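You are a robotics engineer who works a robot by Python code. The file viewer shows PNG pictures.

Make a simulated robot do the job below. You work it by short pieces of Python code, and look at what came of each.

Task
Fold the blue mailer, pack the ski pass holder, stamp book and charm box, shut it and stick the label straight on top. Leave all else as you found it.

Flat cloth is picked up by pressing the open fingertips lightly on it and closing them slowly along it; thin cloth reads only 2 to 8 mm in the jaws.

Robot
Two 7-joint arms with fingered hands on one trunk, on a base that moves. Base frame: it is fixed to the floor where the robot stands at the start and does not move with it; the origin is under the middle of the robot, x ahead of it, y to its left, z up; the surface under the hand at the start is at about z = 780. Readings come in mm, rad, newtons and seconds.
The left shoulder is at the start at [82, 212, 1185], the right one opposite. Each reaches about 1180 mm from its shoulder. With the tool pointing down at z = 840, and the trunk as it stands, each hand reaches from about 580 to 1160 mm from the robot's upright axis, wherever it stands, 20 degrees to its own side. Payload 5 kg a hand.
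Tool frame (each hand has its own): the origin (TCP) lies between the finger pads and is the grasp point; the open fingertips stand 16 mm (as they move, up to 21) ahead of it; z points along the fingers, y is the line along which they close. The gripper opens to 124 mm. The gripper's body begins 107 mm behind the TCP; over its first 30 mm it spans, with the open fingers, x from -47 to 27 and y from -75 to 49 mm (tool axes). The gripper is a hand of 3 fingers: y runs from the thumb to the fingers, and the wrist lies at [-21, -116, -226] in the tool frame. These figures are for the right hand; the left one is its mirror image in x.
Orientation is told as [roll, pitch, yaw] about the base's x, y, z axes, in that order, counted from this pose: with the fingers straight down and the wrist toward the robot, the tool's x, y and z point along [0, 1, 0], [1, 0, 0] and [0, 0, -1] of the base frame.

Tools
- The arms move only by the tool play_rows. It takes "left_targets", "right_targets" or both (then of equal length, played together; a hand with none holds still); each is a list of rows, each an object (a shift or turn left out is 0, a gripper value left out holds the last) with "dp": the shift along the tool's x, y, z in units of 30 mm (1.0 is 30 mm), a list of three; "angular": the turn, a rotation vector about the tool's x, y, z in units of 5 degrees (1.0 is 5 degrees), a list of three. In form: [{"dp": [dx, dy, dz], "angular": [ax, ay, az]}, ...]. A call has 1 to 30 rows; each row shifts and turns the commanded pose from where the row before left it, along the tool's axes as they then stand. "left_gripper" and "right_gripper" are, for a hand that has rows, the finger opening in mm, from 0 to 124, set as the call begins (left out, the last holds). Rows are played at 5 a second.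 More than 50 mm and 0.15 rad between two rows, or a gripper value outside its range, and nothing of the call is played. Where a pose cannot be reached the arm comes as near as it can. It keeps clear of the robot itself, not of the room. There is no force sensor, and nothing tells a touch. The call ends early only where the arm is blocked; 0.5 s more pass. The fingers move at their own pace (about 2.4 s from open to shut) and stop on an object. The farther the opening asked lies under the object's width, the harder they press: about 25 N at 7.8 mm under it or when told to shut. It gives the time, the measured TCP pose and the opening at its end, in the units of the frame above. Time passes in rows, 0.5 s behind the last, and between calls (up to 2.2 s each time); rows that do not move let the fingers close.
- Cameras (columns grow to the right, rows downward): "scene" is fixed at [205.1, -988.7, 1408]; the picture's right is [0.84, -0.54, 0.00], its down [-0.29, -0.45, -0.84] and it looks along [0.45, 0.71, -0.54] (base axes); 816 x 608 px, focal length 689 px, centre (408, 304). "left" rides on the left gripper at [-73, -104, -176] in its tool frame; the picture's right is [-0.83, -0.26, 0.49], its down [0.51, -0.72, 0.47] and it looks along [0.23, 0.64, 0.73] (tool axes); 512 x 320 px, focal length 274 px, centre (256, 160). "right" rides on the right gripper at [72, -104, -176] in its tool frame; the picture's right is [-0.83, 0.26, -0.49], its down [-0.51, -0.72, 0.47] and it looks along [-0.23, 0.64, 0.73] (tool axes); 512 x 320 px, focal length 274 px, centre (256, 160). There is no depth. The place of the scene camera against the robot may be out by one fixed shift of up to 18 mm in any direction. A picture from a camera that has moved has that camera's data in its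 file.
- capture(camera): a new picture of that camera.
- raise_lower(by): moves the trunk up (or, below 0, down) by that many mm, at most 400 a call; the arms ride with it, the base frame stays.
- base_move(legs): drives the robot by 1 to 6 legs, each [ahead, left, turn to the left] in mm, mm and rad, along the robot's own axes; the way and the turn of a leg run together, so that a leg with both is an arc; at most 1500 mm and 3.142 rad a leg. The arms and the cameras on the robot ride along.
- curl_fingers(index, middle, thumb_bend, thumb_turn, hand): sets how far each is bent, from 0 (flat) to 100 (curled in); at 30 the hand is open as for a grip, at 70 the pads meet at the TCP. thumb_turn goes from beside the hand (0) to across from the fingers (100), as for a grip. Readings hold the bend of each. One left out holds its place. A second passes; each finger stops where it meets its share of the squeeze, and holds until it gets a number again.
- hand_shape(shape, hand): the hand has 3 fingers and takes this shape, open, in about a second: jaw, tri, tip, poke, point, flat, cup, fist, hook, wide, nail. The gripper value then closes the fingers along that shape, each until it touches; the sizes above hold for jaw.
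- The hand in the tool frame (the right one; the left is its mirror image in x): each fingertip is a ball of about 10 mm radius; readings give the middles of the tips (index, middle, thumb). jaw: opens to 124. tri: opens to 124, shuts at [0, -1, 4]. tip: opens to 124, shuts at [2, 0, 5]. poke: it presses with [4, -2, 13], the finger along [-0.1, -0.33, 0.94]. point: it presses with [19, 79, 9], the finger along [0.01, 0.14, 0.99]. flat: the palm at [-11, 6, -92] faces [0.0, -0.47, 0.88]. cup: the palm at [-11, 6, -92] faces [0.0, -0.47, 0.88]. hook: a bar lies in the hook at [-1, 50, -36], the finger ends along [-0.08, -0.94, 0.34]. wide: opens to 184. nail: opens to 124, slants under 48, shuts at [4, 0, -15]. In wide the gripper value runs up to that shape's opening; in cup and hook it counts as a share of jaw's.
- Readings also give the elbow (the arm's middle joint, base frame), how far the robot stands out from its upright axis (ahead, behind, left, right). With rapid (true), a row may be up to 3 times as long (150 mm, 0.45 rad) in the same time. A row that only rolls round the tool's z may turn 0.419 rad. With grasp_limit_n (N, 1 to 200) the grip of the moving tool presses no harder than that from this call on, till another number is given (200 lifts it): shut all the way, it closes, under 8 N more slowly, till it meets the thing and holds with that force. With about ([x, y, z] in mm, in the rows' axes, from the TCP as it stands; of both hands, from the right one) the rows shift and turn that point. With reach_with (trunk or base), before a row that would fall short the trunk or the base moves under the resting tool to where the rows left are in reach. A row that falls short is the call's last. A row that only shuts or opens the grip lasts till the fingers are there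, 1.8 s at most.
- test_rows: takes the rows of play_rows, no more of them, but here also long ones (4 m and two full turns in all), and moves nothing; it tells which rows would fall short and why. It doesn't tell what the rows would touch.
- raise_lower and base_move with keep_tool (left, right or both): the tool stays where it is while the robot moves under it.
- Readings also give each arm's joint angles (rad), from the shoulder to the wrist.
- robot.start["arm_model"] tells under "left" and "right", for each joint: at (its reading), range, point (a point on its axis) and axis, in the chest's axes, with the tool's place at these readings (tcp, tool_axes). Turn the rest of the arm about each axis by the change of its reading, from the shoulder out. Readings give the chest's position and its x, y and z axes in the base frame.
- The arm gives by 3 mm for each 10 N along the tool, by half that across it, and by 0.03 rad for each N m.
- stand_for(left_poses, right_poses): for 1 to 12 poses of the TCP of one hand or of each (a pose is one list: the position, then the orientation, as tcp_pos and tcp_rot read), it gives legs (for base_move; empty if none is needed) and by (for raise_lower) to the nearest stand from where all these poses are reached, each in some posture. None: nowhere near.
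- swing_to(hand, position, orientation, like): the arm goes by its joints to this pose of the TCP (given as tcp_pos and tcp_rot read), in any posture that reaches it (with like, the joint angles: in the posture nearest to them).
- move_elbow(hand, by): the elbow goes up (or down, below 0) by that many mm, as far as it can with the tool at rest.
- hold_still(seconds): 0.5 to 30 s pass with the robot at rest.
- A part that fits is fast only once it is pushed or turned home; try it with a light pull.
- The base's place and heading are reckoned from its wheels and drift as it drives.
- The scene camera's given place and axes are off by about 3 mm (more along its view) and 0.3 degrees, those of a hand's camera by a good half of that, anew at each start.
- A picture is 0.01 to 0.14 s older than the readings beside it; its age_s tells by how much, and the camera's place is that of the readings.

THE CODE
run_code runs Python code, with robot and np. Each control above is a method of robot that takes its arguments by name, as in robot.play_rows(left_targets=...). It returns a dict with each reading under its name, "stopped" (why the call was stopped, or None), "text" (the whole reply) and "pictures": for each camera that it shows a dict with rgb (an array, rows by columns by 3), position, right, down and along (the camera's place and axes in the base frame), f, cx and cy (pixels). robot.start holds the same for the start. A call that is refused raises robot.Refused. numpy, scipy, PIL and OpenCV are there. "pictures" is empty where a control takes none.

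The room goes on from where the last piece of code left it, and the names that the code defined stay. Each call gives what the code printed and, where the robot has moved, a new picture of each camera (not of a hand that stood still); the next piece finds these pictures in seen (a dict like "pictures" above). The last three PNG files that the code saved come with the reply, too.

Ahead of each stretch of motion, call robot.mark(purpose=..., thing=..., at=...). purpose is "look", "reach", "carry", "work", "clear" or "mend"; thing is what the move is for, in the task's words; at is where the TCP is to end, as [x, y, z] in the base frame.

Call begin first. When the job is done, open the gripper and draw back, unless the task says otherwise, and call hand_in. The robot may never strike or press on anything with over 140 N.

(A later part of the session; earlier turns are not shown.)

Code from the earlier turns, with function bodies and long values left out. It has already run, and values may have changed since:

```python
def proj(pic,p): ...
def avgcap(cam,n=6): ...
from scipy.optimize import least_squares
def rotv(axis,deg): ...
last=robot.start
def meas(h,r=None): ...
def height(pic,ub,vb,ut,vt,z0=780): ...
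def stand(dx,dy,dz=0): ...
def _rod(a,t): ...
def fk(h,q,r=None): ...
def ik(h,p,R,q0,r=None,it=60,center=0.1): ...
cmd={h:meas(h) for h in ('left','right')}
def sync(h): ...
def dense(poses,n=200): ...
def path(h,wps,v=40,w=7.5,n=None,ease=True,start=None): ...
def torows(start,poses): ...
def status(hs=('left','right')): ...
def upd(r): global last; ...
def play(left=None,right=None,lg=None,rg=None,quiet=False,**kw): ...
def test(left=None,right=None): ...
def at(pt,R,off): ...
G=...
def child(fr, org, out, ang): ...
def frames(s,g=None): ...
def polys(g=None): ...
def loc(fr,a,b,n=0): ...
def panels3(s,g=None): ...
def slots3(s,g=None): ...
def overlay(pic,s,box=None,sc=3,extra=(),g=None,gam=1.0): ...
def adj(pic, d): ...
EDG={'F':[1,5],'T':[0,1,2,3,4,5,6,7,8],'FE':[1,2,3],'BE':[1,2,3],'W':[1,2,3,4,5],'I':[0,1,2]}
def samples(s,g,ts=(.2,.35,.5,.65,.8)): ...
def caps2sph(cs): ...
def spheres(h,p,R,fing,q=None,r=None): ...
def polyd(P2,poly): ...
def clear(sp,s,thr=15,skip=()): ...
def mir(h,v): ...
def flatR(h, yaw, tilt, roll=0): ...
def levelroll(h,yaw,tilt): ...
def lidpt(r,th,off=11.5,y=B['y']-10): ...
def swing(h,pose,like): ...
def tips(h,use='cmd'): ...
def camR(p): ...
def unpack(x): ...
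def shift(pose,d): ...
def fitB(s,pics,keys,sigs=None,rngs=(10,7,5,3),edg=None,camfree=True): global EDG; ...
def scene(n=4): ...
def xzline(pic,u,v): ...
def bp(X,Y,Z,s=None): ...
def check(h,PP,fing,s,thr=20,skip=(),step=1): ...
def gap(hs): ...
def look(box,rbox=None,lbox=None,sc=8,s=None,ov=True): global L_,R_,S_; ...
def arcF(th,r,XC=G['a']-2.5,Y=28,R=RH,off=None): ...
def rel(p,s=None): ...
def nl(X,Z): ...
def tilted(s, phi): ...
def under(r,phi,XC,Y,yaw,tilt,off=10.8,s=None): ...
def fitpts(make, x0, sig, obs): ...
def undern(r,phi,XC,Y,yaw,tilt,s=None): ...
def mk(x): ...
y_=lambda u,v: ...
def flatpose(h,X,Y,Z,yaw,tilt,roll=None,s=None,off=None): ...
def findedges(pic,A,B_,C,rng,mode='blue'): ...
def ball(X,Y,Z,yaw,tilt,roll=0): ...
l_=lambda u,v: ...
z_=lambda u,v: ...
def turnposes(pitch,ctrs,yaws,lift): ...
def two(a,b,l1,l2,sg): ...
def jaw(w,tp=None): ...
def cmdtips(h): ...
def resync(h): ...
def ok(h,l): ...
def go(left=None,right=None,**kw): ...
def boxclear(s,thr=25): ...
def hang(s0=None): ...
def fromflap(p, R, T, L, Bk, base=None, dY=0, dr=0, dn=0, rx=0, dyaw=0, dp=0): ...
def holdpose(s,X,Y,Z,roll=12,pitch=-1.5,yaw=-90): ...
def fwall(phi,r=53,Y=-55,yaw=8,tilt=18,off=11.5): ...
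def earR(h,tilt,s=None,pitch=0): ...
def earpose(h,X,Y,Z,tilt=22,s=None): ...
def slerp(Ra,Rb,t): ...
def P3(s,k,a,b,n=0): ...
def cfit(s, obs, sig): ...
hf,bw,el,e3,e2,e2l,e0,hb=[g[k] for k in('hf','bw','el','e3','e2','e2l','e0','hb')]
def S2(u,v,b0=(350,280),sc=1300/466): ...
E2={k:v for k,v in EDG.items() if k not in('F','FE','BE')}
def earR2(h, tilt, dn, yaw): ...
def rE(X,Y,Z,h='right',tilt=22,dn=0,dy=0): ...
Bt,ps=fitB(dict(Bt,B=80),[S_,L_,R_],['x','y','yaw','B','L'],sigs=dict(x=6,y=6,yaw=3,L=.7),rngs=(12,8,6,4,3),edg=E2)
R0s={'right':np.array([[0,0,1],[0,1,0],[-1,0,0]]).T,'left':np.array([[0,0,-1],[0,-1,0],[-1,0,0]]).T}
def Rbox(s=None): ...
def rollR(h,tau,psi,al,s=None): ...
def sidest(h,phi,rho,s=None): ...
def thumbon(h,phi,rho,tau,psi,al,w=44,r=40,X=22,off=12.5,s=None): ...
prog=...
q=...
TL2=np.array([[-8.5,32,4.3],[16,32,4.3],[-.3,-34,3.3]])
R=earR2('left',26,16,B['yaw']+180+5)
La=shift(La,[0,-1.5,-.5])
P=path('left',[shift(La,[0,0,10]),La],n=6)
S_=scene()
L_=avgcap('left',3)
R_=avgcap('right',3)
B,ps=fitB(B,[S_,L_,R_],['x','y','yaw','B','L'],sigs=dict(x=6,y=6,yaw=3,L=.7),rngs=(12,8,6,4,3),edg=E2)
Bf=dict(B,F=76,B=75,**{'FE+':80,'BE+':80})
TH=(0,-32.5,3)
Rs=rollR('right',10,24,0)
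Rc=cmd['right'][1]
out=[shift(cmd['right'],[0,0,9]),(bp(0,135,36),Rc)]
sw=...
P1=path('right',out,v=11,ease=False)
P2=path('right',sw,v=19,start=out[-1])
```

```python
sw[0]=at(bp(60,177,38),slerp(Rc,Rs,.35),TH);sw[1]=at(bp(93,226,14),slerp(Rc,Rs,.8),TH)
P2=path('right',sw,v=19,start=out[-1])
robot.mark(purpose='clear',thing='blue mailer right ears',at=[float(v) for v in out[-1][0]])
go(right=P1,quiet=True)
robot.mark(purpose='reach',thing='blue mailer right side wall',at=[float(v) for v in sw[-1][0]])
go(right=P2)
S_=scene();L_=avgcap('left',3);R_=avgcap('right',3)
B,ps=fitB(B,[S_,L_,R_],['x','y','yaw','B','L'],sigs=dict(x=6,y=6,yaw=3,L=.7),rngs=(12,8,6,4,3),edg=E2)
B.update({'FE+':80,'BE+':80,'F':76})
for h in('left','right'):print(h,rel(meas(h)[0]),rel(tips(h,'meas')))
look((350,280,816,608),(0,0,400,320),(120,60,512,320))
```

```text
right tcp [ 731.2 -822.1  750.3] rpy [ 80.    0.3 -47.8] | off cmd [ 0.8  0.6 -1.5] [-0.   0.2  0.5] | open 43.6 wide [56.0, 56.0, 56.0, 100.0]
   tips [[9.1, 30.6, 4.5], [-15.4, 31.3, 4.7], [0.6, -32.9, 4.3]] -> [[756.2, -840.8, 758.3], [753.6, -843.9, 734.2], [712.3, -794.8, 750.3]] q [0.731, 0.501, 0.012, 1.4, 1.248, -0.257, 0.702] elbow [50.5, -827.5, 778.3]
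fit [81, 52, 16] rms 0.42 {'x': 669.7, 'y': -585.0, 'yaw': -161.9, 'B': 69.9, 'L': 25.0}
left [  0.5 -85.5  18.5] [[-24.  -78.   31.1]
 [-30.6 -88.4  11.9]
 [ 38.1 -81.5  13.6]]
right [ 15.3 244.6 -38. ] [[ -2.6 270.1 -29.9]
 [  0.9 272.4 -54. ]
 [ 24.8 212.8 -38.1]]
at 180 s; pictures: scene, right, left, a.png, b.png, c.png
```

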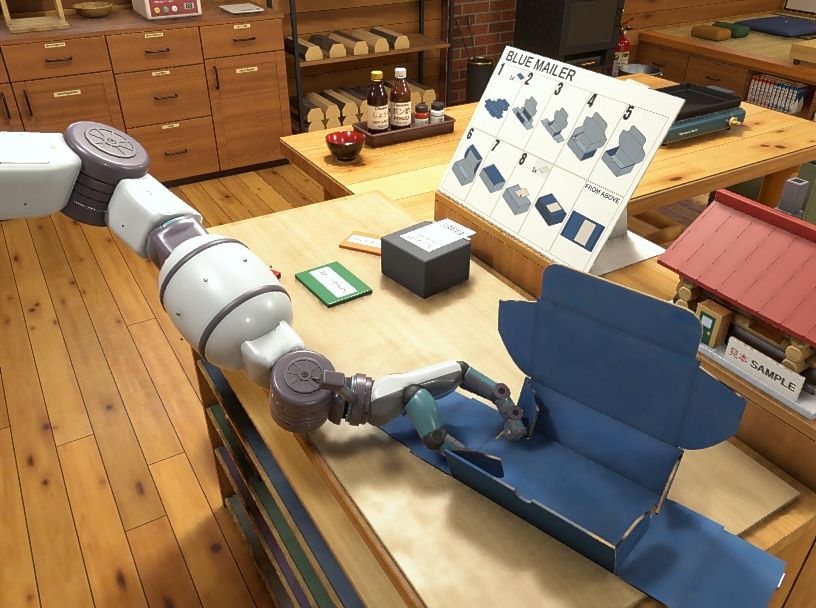

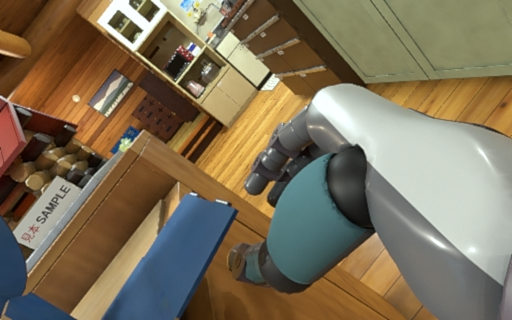

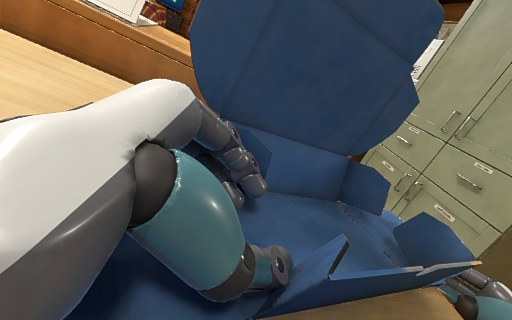

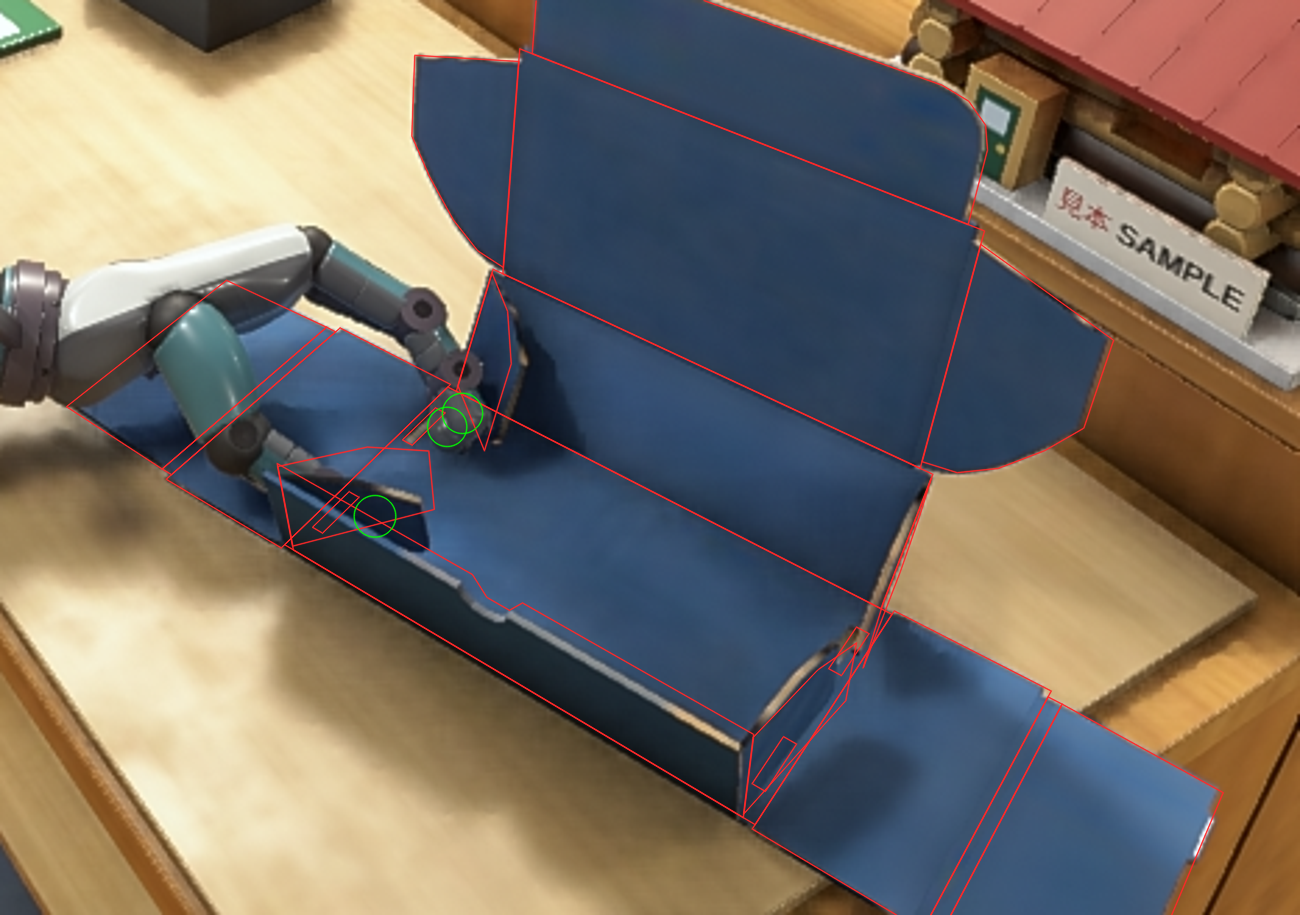

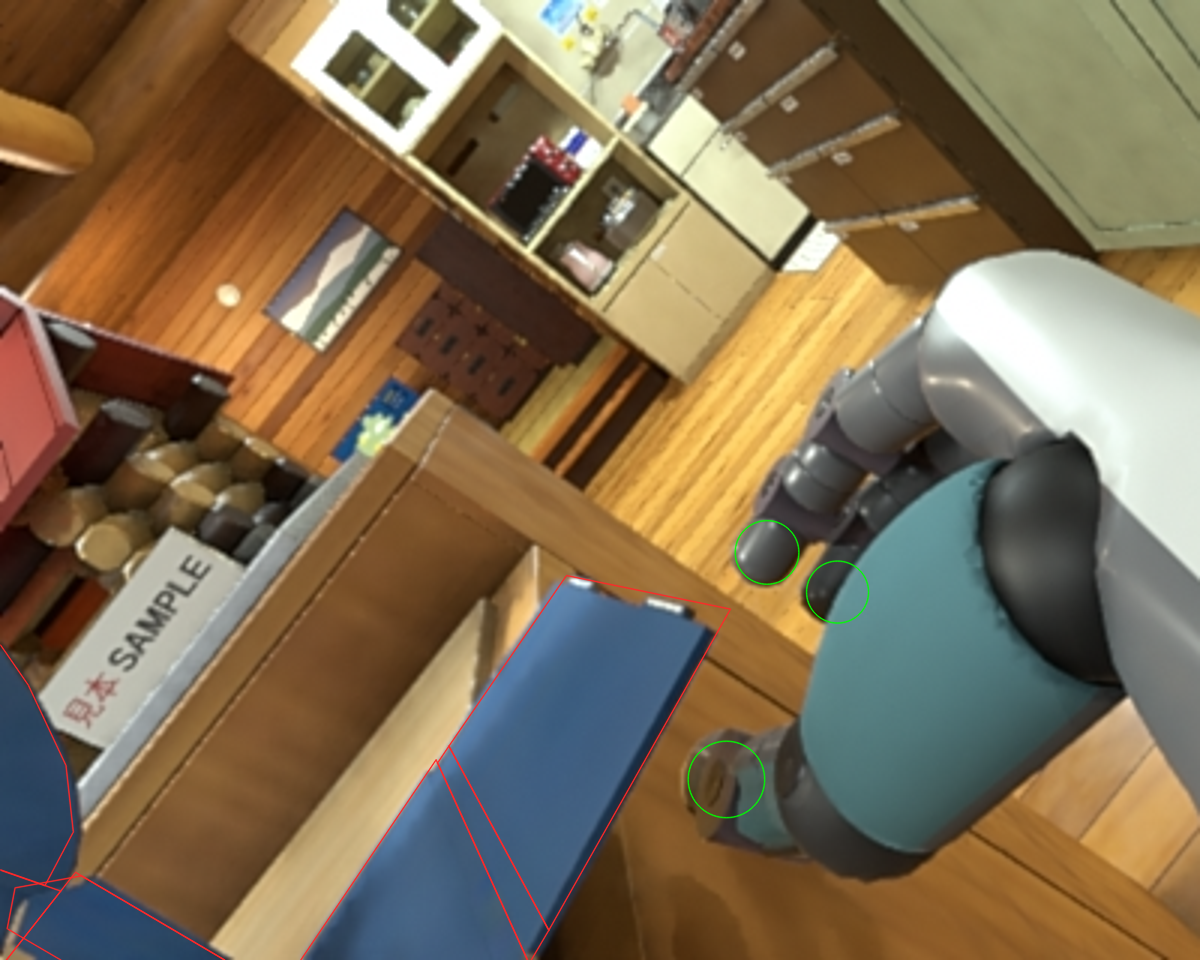

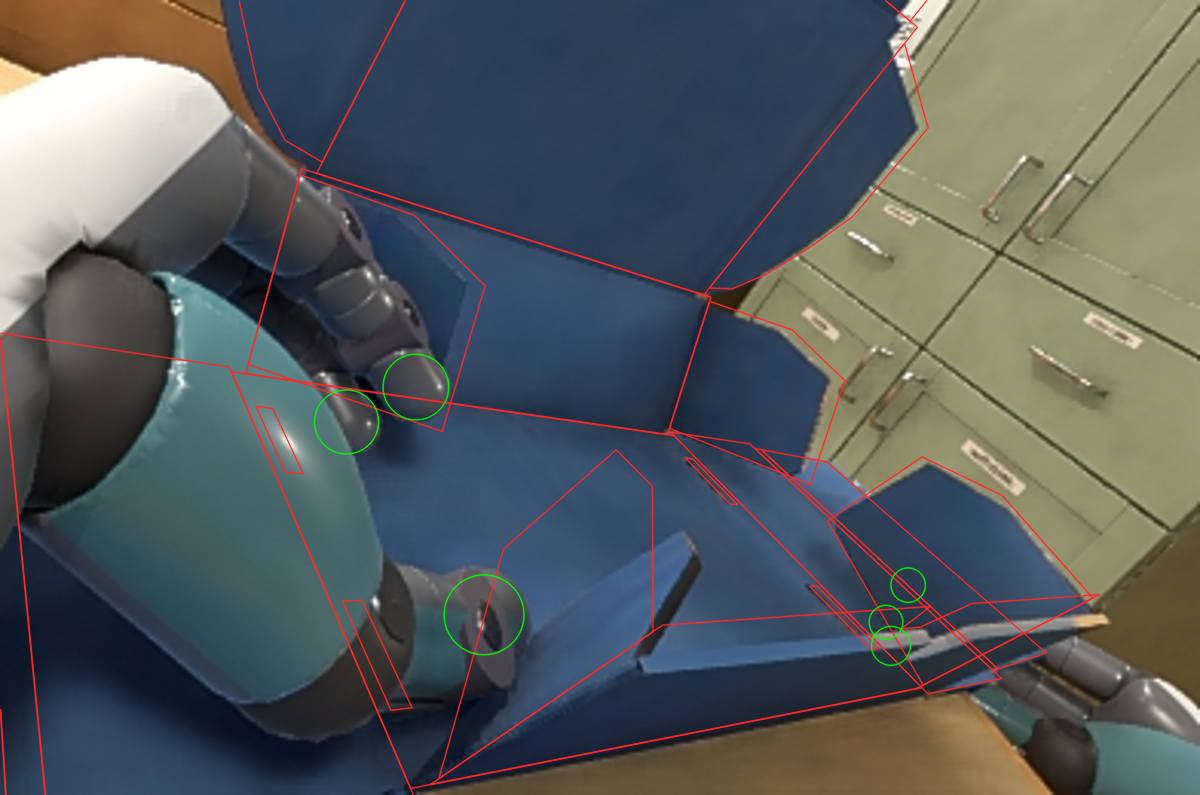

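```python
prog1=[(-12,0,10,24,0),(0,0,10,24,0),(10,0,10,24,0),(20,0,11,24,2),(30,0,13,24,4),(40,0,17,24,7),(50,0,22,24,10),(60,0,27,23,13),(70,0,33,22,16),(80,0,38,20,18),(88,0,42,18,20)]
W=[thumbon('right',*a)[0] for a in prog1]
P=path('right',W,v=15);print(len(P))
robot.mark(purpose='work',thing='blue mailer right side wall',at=[float(v) for v in W[-1][0]])
go(right=P);status(['left'])
S_=scene();L_=avgcap('left',3);R_=avgcap('right',3)
B=sidest('right',88,0);B['F']=70
E3={'T':EDG['T'],'W':EDG['W'],'I':EDG['I']}
B,ps=fitB(B,[S_,L_,R_],['x','y','yaw','B','L','O+','R+'],sigs={'x':6,'y':6,'yaw':3,'L':.7,'O+':8,'R+':10},rngs=(12,8,6,4,3),edg=E3)
for h in('left','right'):print(h,rel(meas(h)[0]),rel(tips(h,'meas')))
look((350,280,816,608),(0,0,400,320),(120,60,512,320))
```

```text
14
right tcp [ 706.5 -736.5  887.3] rpy [ 54.8  19.1 -52.4] | off cmd [ 1.8  1.3 -1.9] [ 0.1 -0.2  0.3] | open 42.9 wide [56.0, 56.0, 57.0, 100.0]
   tips [[9.1, 30.6, 4.5], [-15.6, 31.6, 4.5], [0.9, -32.9, 3.5]] -> [[732.2, -755.2, 881.8], [717.4, -759.4, 862.4], [690.0, -709.5, 896.9]] q [0.927, 0.438, 0.061, 1.808, 0.497, -1.312, 1.457] elbow [127.2, -804.4, 796.4]
left tcp [ 642.6 -504.   808. ] rpy [-63.7 -14.7  15.8] | off cmd [0.5 0.8 6.8] [-0.5 -0.5  0.3] | open 48.0 wide [59.0, 59.0, 51.0, 98.0]
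   tips [[-8.2, 27.2, 3.2], [14.5, 28.4, 2.5], [-6.6, -37.4, 2.8]] -> [[668.2, -503.5, 820.6], [671.3, -491.5, 801.5], [608.1, -519.4, 803.1]] q [1.791, 0.555, -1.883, 1.772, 2.625, 0.791, -0.117] elbow [334.2, 45.3, 1041.0]
fit [74, 48, 23] rms 0.25 {'x': 664.0, 'y': -584.1, 'yaw': -162.4, 'B': 63.5, 'L': 30.4, 'O+': 105.2, 'R+': -9.2}
left [ -3.9 -82.8  18.4] [[-28.5 -75.6  31. ]
 [-35.  -86.   11.8]
 [ 33.6 -78.6  13.5]]
right [  5.5 157.8  98.6] [[-13.3 183.4  93.3]
 [  2.1 183.   73.9]
 [ 13.  127.  108.1]]
at 183 s; pictures: scene, right, a.png, b.png, c.png
```

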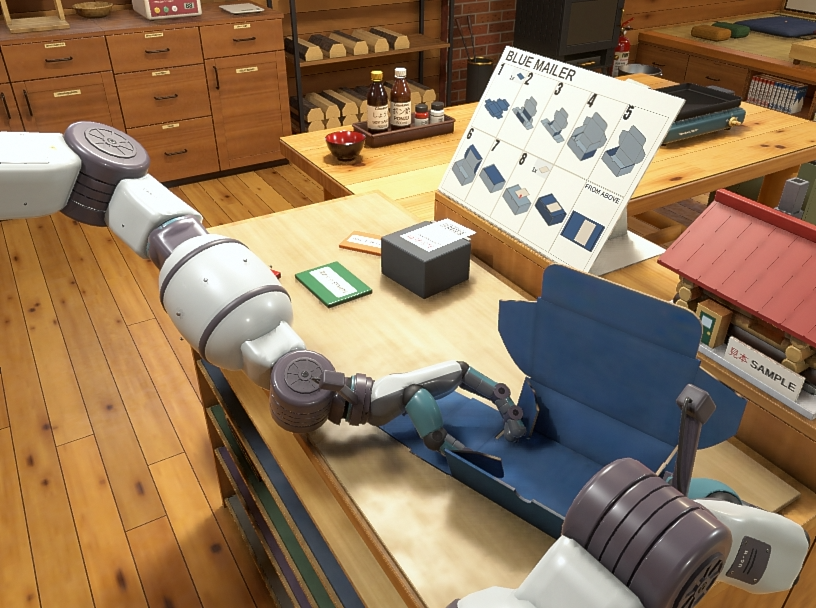

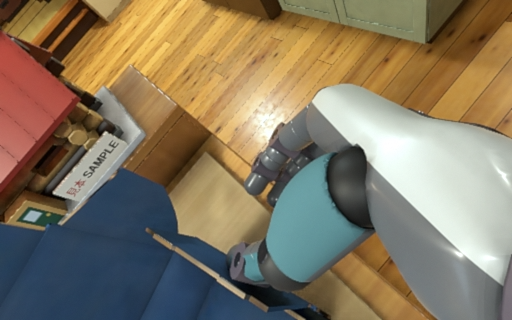

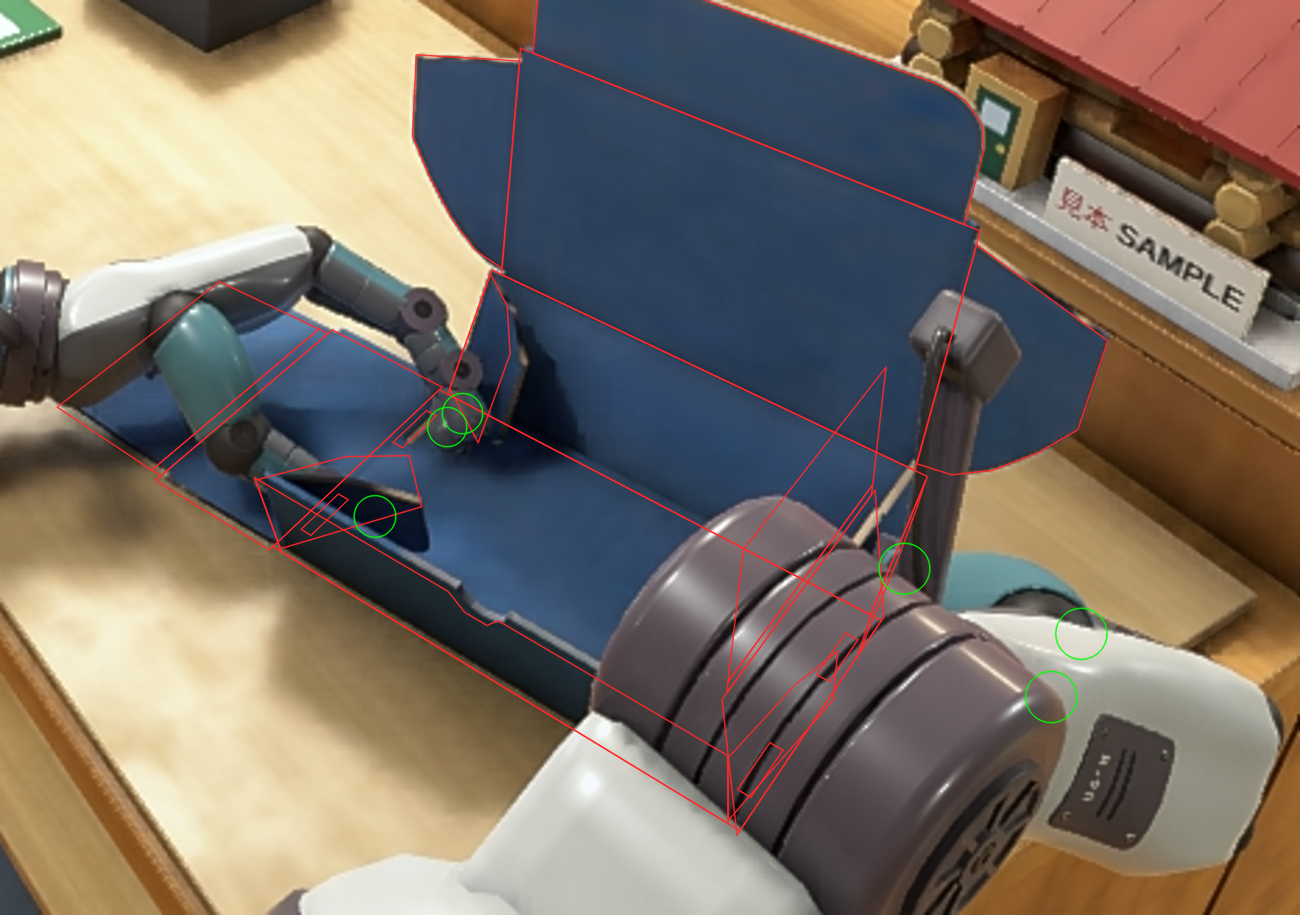

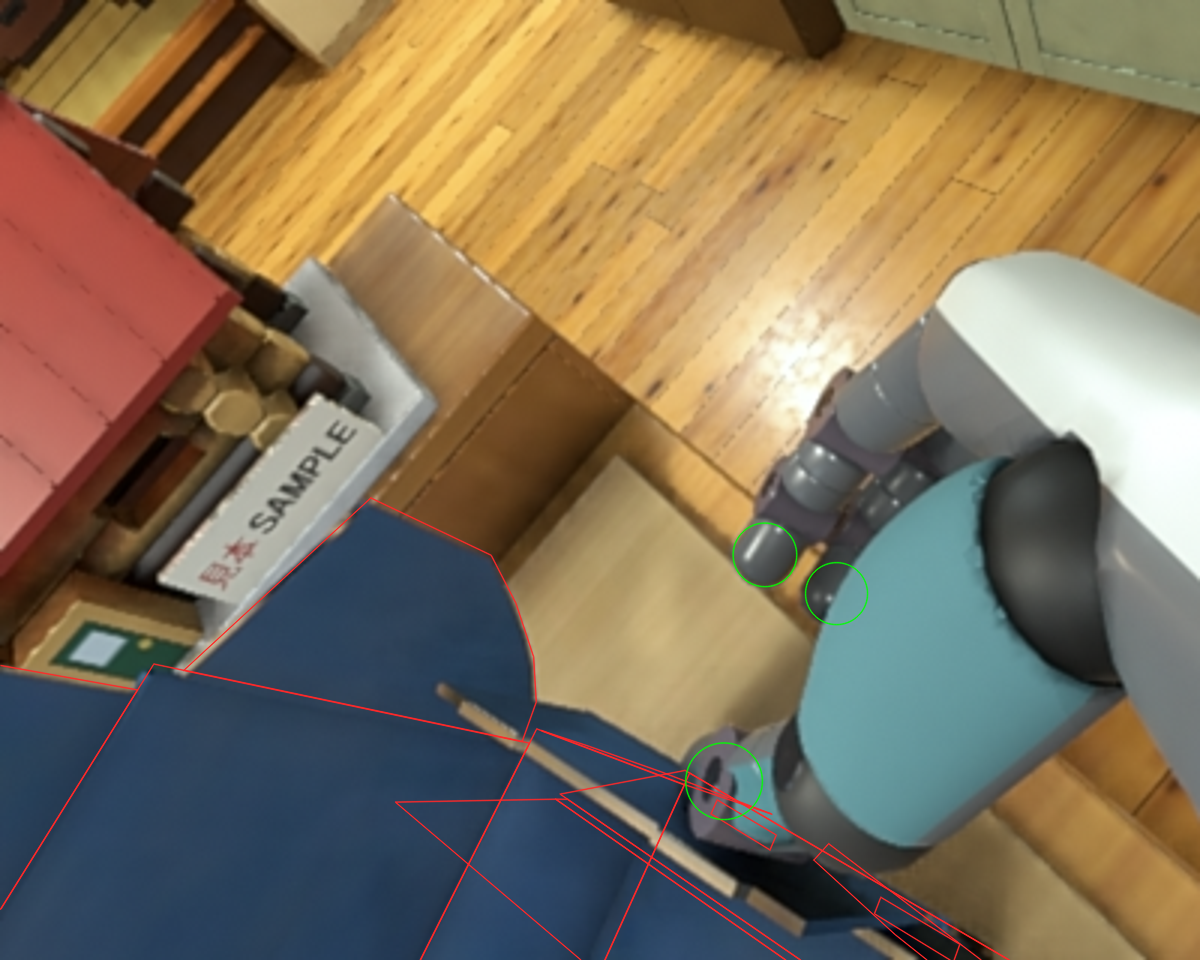

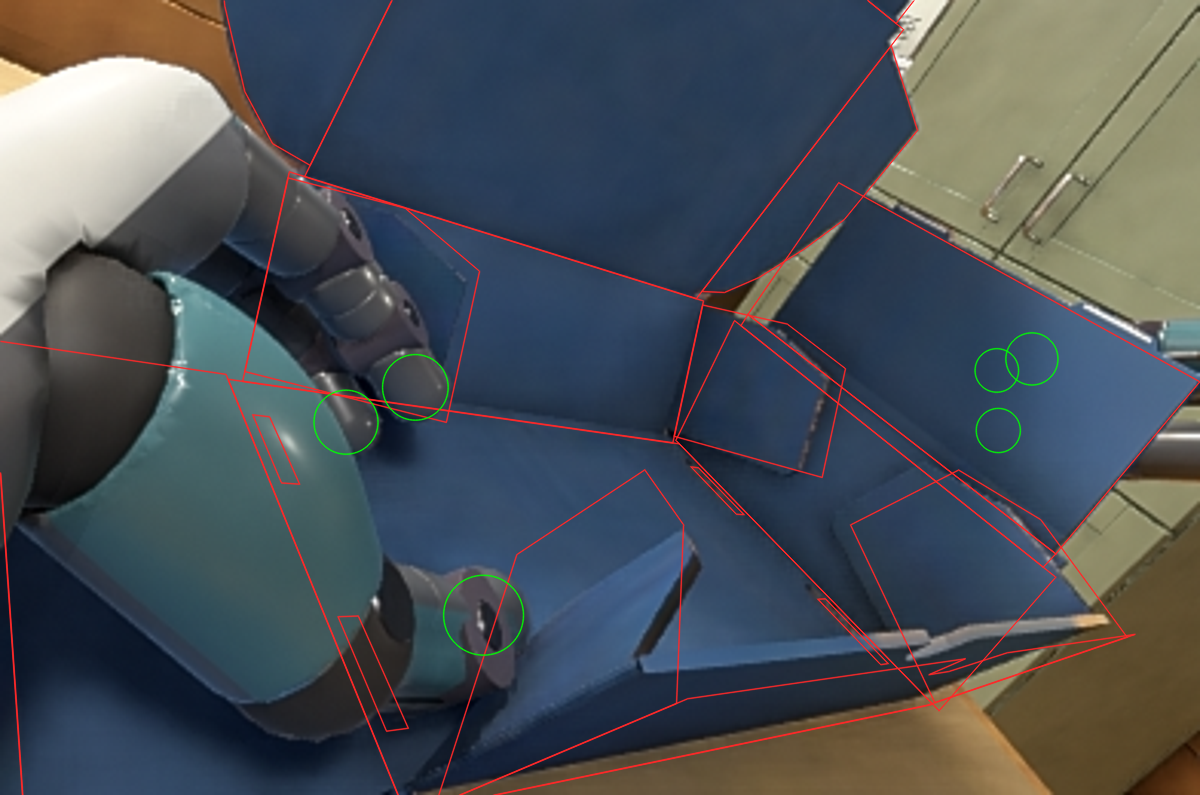

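```python
B.update(x=669.7,y=-585.0,yaw=-161.9,B=69.9,L=25.0,F=70,**{'O+':82,'R+':6,'I+':6,'FE-':155,'BE-':135,'FE+':88,'BE+':84})
def cfit(s,obs,sig,tie=()):
    keys=list(sig);x0=np.array([s[k] for k in keys],float);sg=np.array([sig[k] for k in keys],float)
    def un(x):
        t=dict(s);t.update(zip(keys,x))
        for a,b in tie:t[a]=t[b]
        return t
    def f(x):
        F=frames(un(x));r=[]
        for pic,b0,sc,pts in obs:
            for k,a,b,u,v in pts: r+=list((proj(pic,loc(F[k],a,b,-.7))-(np.array([u,v])/sc+b0))/.8)
        return np.r_[r,(x-x0)/sg]
    so=least_squares(f,x0,loss='soft_l1');t=un(so.x)
    e=np.hypot(*(so.fun[:-len(keys)].reshape(-1,2).T))*.8
    print({k:round(float(t[k]),1) for k in keys},'err',e.round(1));return t
hi,si0,si1=G['hi'],G['si0'],G['si1']
obs=[(L_,(120,60),1200/392,[('I+',hi,-si1,866,196),('I+',0,-si0,772,320),('I+',0,si0,1057,542)]),(R_,(0,0),3,[('I+',hi,-si1,440,688),('I+',hi,si1,803,930)])]
B=cfit(B,obs,{'O+':15,'R+':15},tie=[('I+','R+')])
for h in('left','right'):print(h,rel(meas(h)[0]),rel(tips(h,'meas')))
f=frames(B)['I+'];d=tips('right','meas')[2]-f[0];print('thumb in I',d@f[1],d@f[2],d@f[3])
overlay(L_,B,(120,60,512,320),3).save('c.png');overlay(R_,B,(0,100,400,320),3).save('b.png')
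```

```text
{'O+': 87.7, 'R+': 1.4} err [2.  2.6 4.6 2.9 2.5]
left [  0.6 -85.5  18.4] [[-24.  -78.1  31. ]
 [-30.6 -88.4  11.8]
 [ 38.1 -81.5  13.5]]
right [ 11.9 155.   98.6] [[ -6.6 180.8  93.3]
 [  8.7 180.3  73.9]
 [ 19.2 124.2 108.1]]
thumb in I 38.053231104185556 19.23288226659907 -12.842039249795453
at 183 s; pictures: c.png, b.png
```

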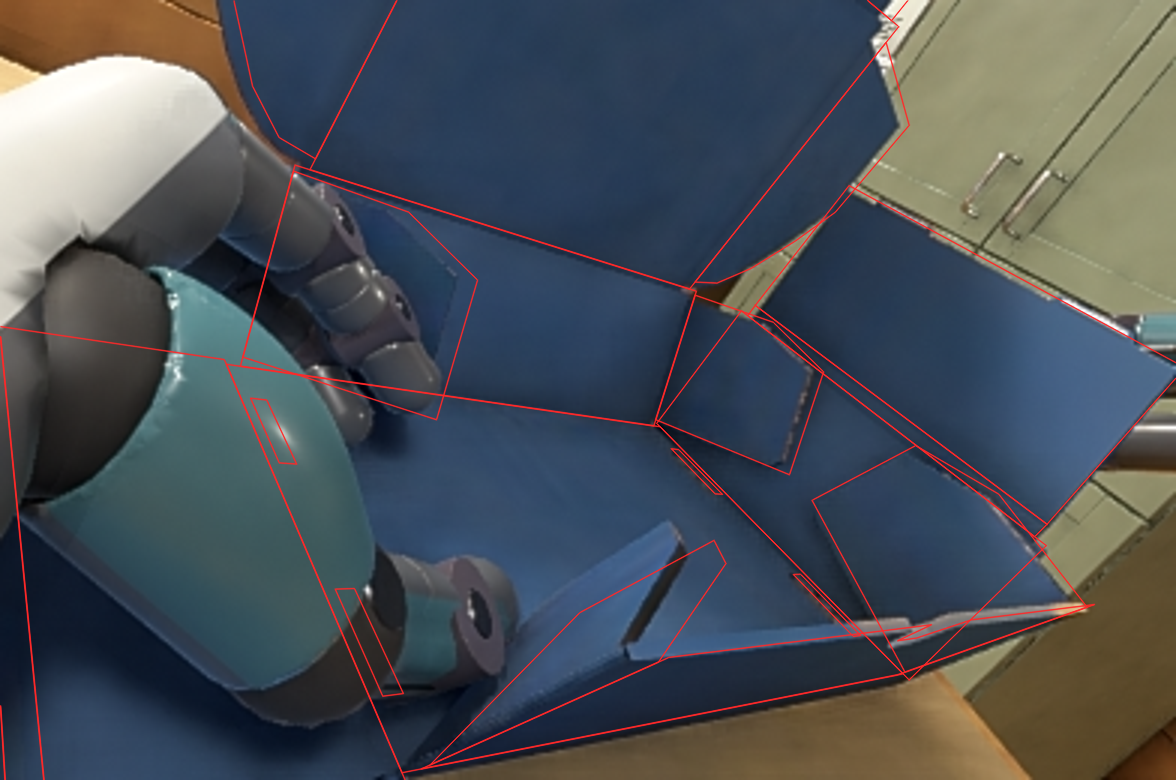

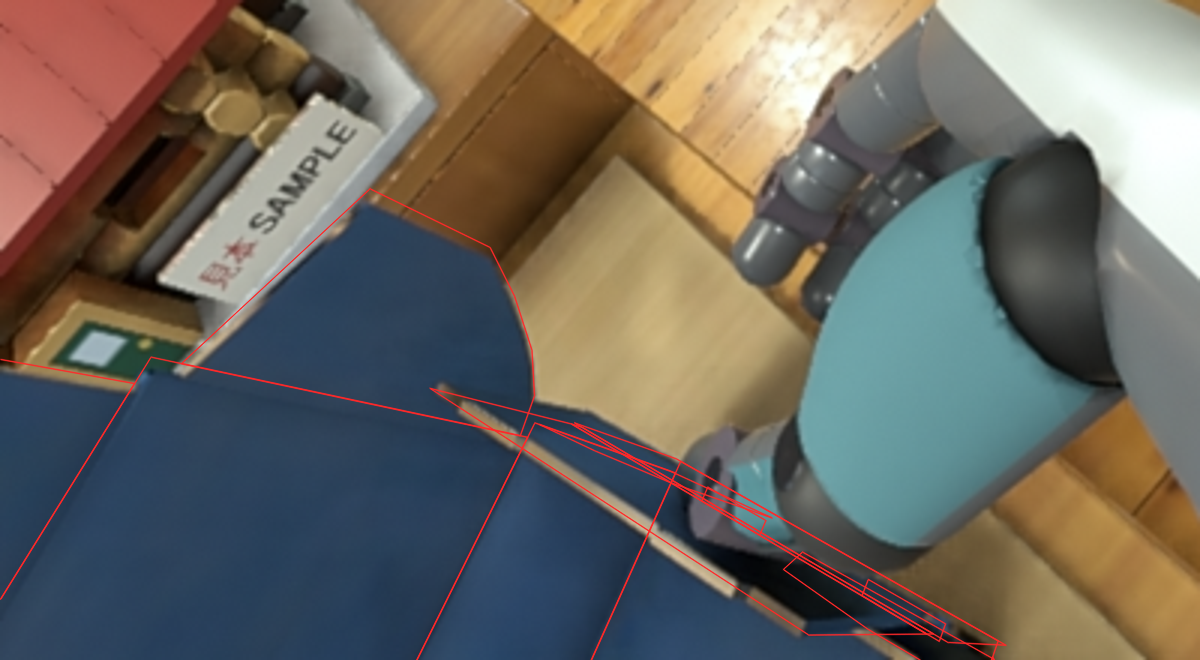

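```python
prog2=[(91,8,44,17,21),(92,20,47,14,22),(92,35,51,11,23),(92,50,54,8,24),(92,65,57,5,24),(92,78,59,3,24)]
W=[shift(thumbon('right',*a,r=42)[0],[-1,0,1]) for a in prog2]
P=path('right',W,v=9);print(len(P))
go(right=P);status(['left'])
B=sidest('right',92,78)
for h in('left','right'):print(h,rel(meas(h)[0]),rel(tips(h,'meas')))
look((350,280,816,608),(0,100,400,320),(120,60,512,320))
```

```text
10
right tcp [ 676.8 -682.4  867.8] rpy [ 32.7  24.5 -68.4] | off cmd [-0.5 -0.2  0.6] [ 0.3 -0.1  0.1] | open 46.2 wide [56.0, 56.0, 55.0, 100.0]
   tips [[9.1, 30.6, 4.5], [-15.6, 31.6, 4.5], [2.2, -34.3, 2.8]] -> [[696.6, -705.0, 856.1], [675.6, -708.4, 843.6], [668.3, -651.7, 880.9]] q [1.061, 0.405, -0.126, 1.824, 0.319, -1.77, 1.665] elbow [186.9, -784.6, 818.1]
left tcp [ 642.5 -504.   808. ] rpy [-63.7 -14.7  15.8] | off cmd [0.4 0.8 6.8] [-0.5 -0.5  0.3] | open 48.0 wide [59.0, 59.0, 51.0, 98.0]
   tips [[-8.2, 27.2, 3.2], [14.5, 28.4, 2.5], [-6.6, -37.4, 2.8]] -> [[668.1, -503.5, 820.6], [671.2, -491.5, 801.5], [608.0, -519.4, 803.1]] q [1.789, 0.555, -1.883, 1.772, 2.625, 0.791, -0.117] elbow [334.2, 45.3, 1041.0]
left [  0.7 -85.5  18.4] [[-23.9 -78.1  31. ]
 [-30.5 -88.4  11.8]
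 [ 38.2 -81.6  13.5]]
right [23.4 94.5 78.9] [[ 11.6 122.2  67.4]
 [ 32.7 118.9  54.8]
 [ 21.9  62.6  91.9]]
at 186 s; pictures: scene, right, a.png, b.png, c.png
```

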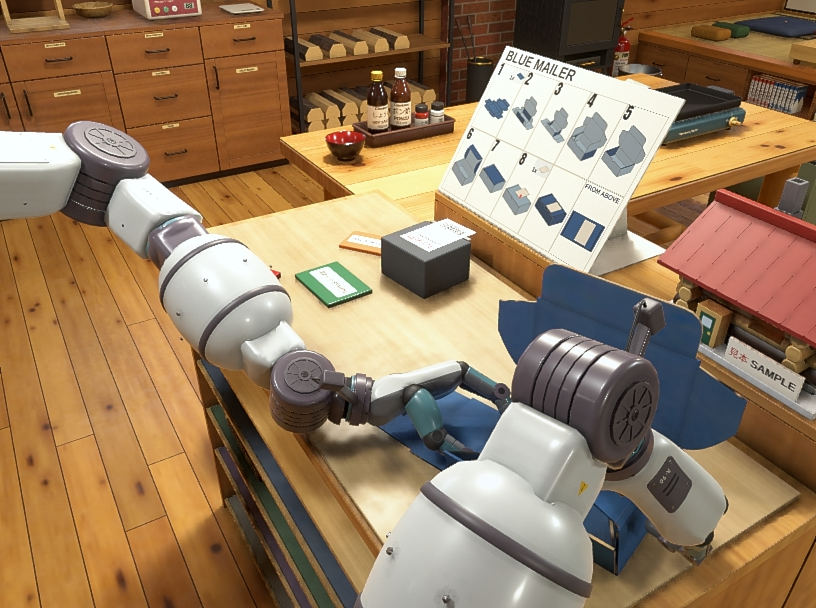

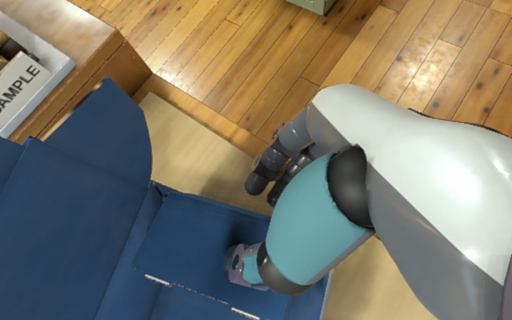

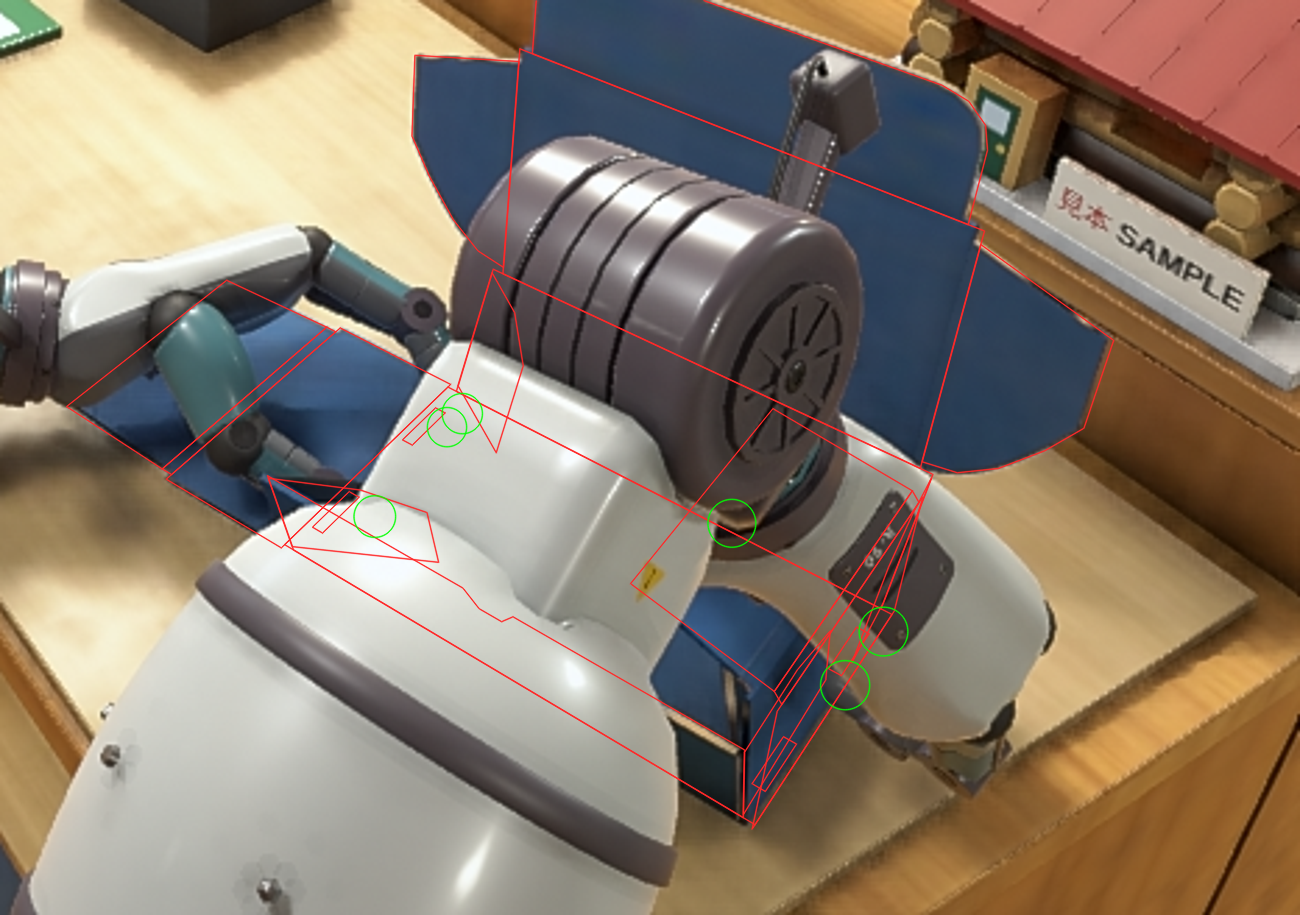

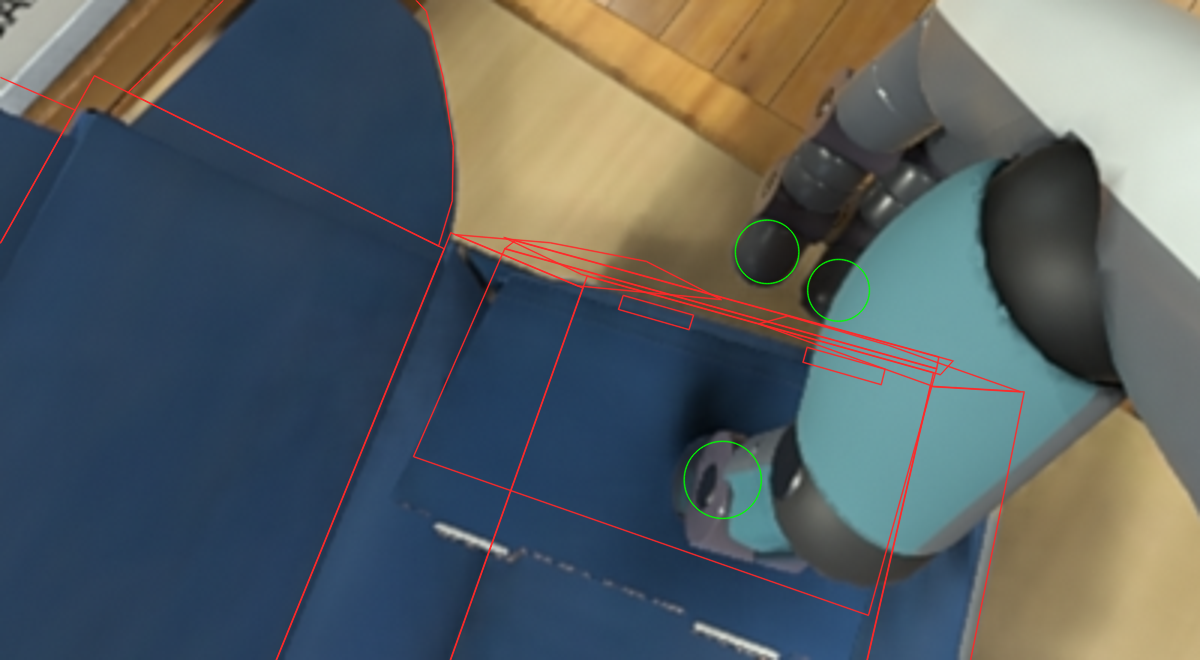

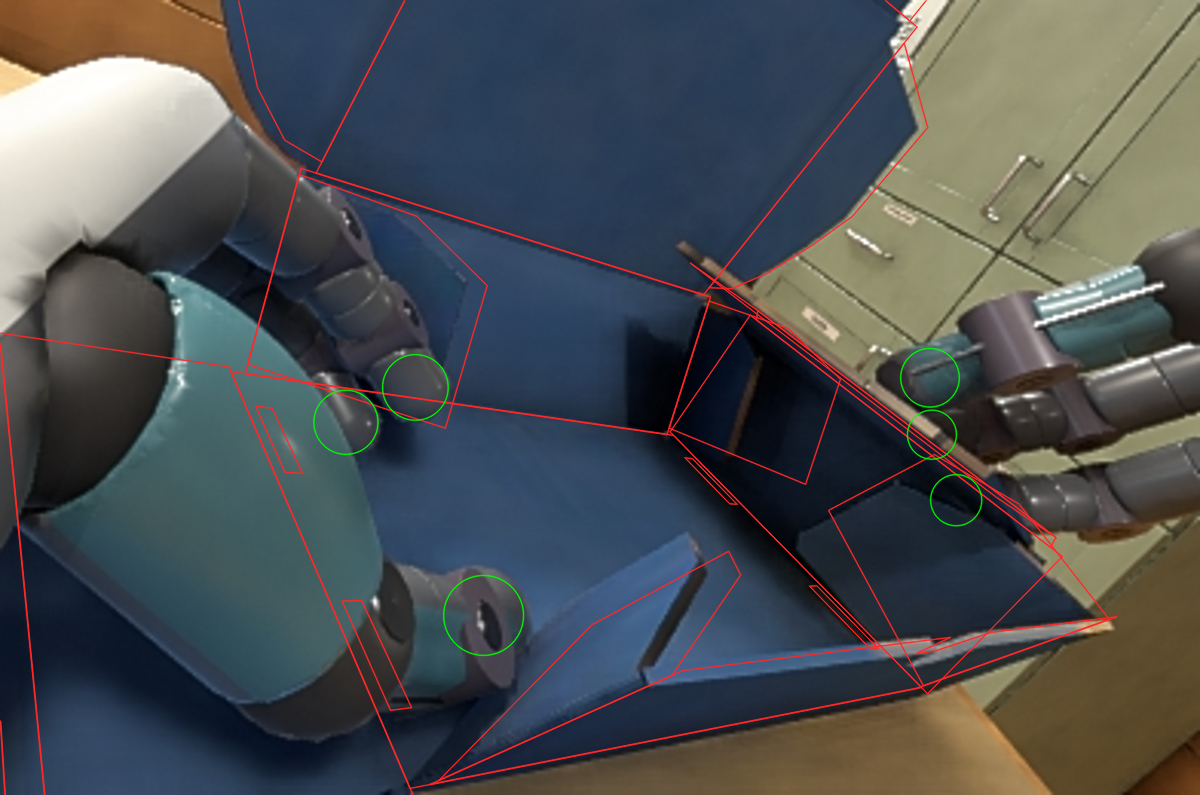

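```python
obs=[(L_,(120,60),1200/392,[('I+',hi,-si1,682,245),('BE+',el-3,e0,735,452),('BE+',el-3,e3,760,358),('FE+',el-3,e0,797,535),('FE+',el-3,e3,897,480)]),(R_,(0,100),3,[('I+',hi,-si1,400,502),('I+',0,-si0,497,297),('I+',hi+4,-21.5,508,552),('I+',hi+4,21.5,695,625)])]
Bq=cfit(dict(B,**{'O+':102,'R+':33,'I+':33,'BE+':115,'FE+':100}),obs,{'O+':15,'R+':15,'BE+':30,'FE+':30,'F':3},tie=[('I+','R+')])
f=frames(Bq)['I+'];d=tips('right','meas')[2]-f[0];print('thumb in I',d@f[1],d@f[2],d@f[3],'hinge',rel(f[0]))
overlay(L_,Bq,(300,120,512,300),5.5).save('c.png');overlay(R_,Bq,(100,140,400,320),4).save('b.png')
```

```text
{'O+': 102.2, 'R+': 31.1, 'BE+': 121.4, 'FE+': 119.6, 'F': 72.2} err [0.3 5.7 0.8 1.3 2.5 4.6 4.  5.4 3.7]
thumb in I 34.66420895134191 21.93614195133669 -16.14511086881311 hinge [-0.  91.6 67. ]
at 186 s; pictures: c.png, b.png
```

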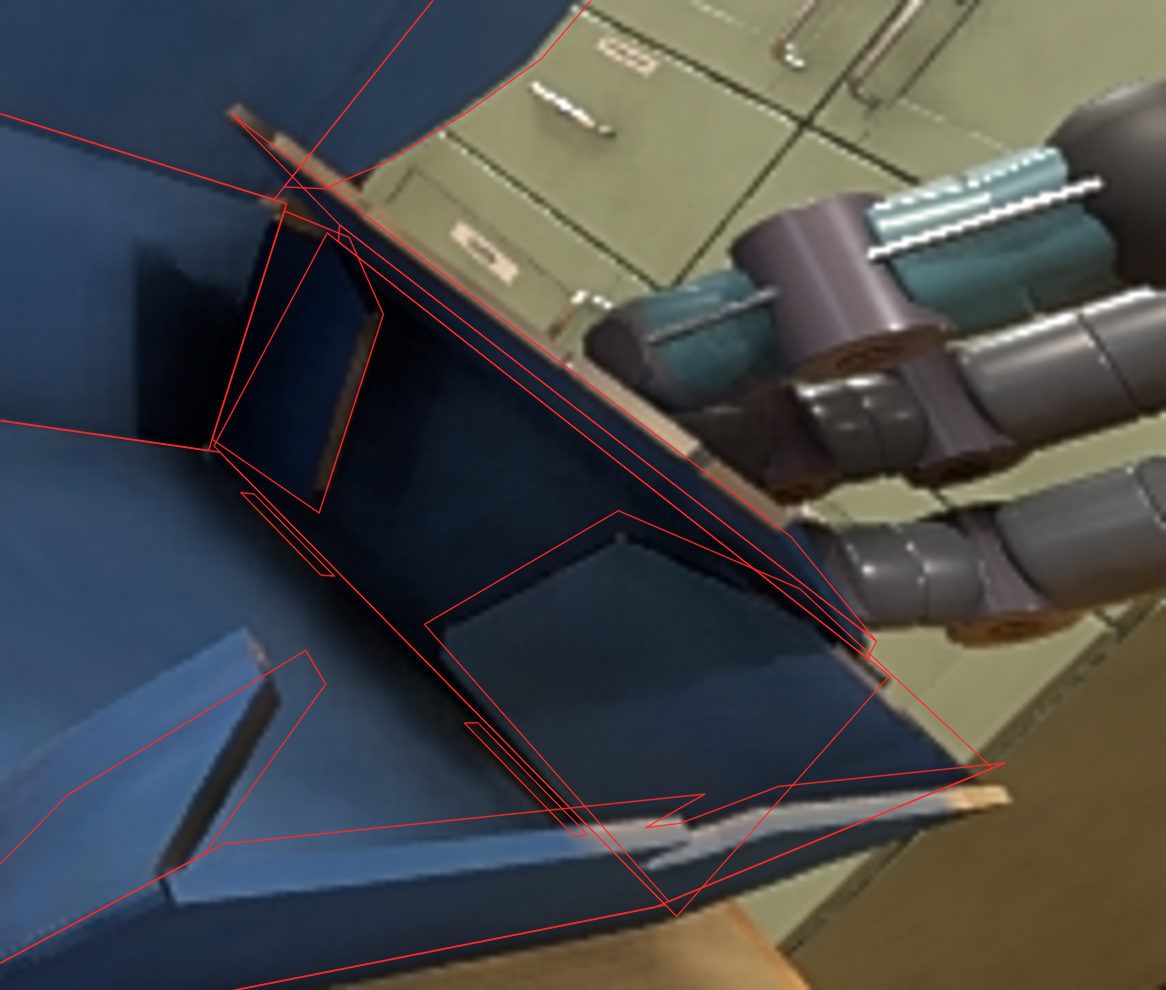

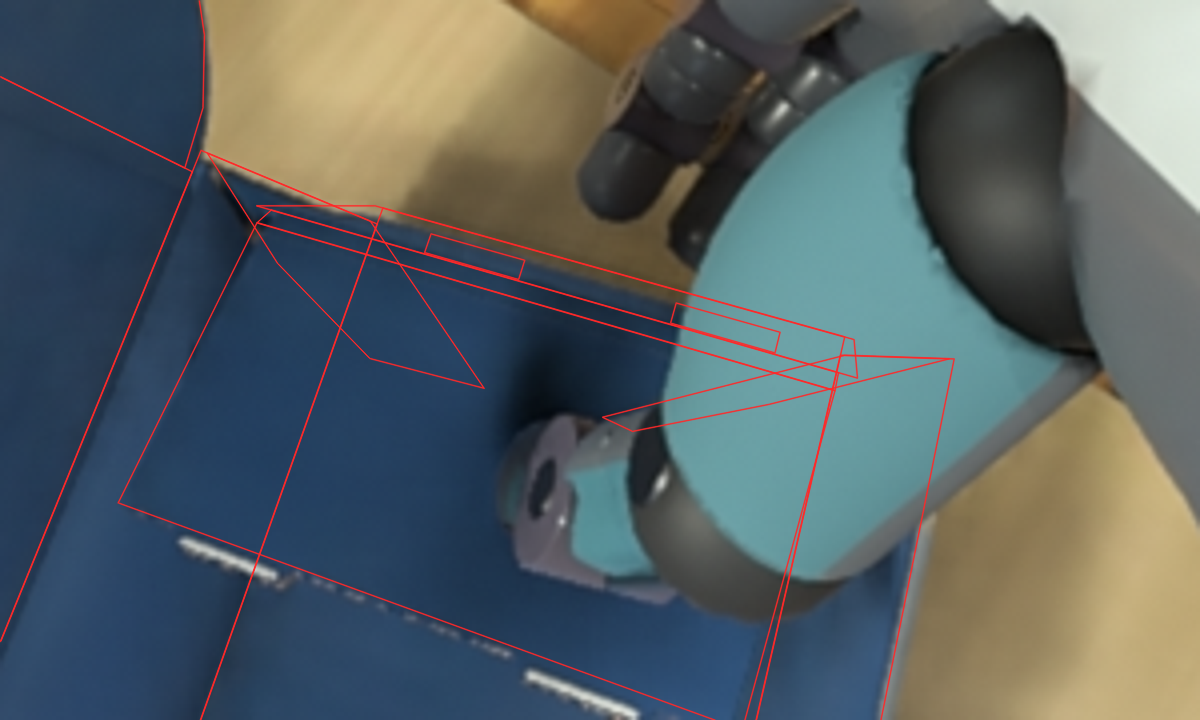

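```python
B.update({'F':69})
c=cmd['right'];Rb=Rbox()
P=path('right',[shift(c,Rb@[0,8,-2]),shift(c,Rb@[0,15,-4.5])],n=5)
go(right=P)
for h in('right',):print(h,rel(meas(h)[0]),rel(tips(h,'meas')))
Bq=dict(B,**{'O+':91,'R+':40,'I+':40,'BE+':92,'FE+':92})
look(None,(100,140,400,320),(300,120,512,300),s=Bq)
```

```text
right tcp [ 681.5 -696.1  864.8] rpy [ 32.6  24.8 -68.1] | off cmd [-0.5  0.3  2.1] [0.6 0.1 0.4] | open 43.4 wide [56.0, 56.0, 56.0, 100.0]
   tips [[9.1, 30.6, 4.5], [-14.2, 30.4, 4.7], [-1.0, -33.9, 3.9]] -> [[701.4, -718.6, 853.0], [681.2, -720.7, 841.5], [670.6, -665.6, 875.5]] q [1.065, 0.415, -0.11, 1.796, 0.333, -1.749, 1.644] elbow [184.8, -789.9, 819.9]
right [ 23.2 109.   76. ] [[ 11.3 136.5  64.3]
 [ 31.1 132.4  52.8]
 [ 24.   76.5  86.6]]
at 187 s; pictures: scene, right, b.png, c.png
```

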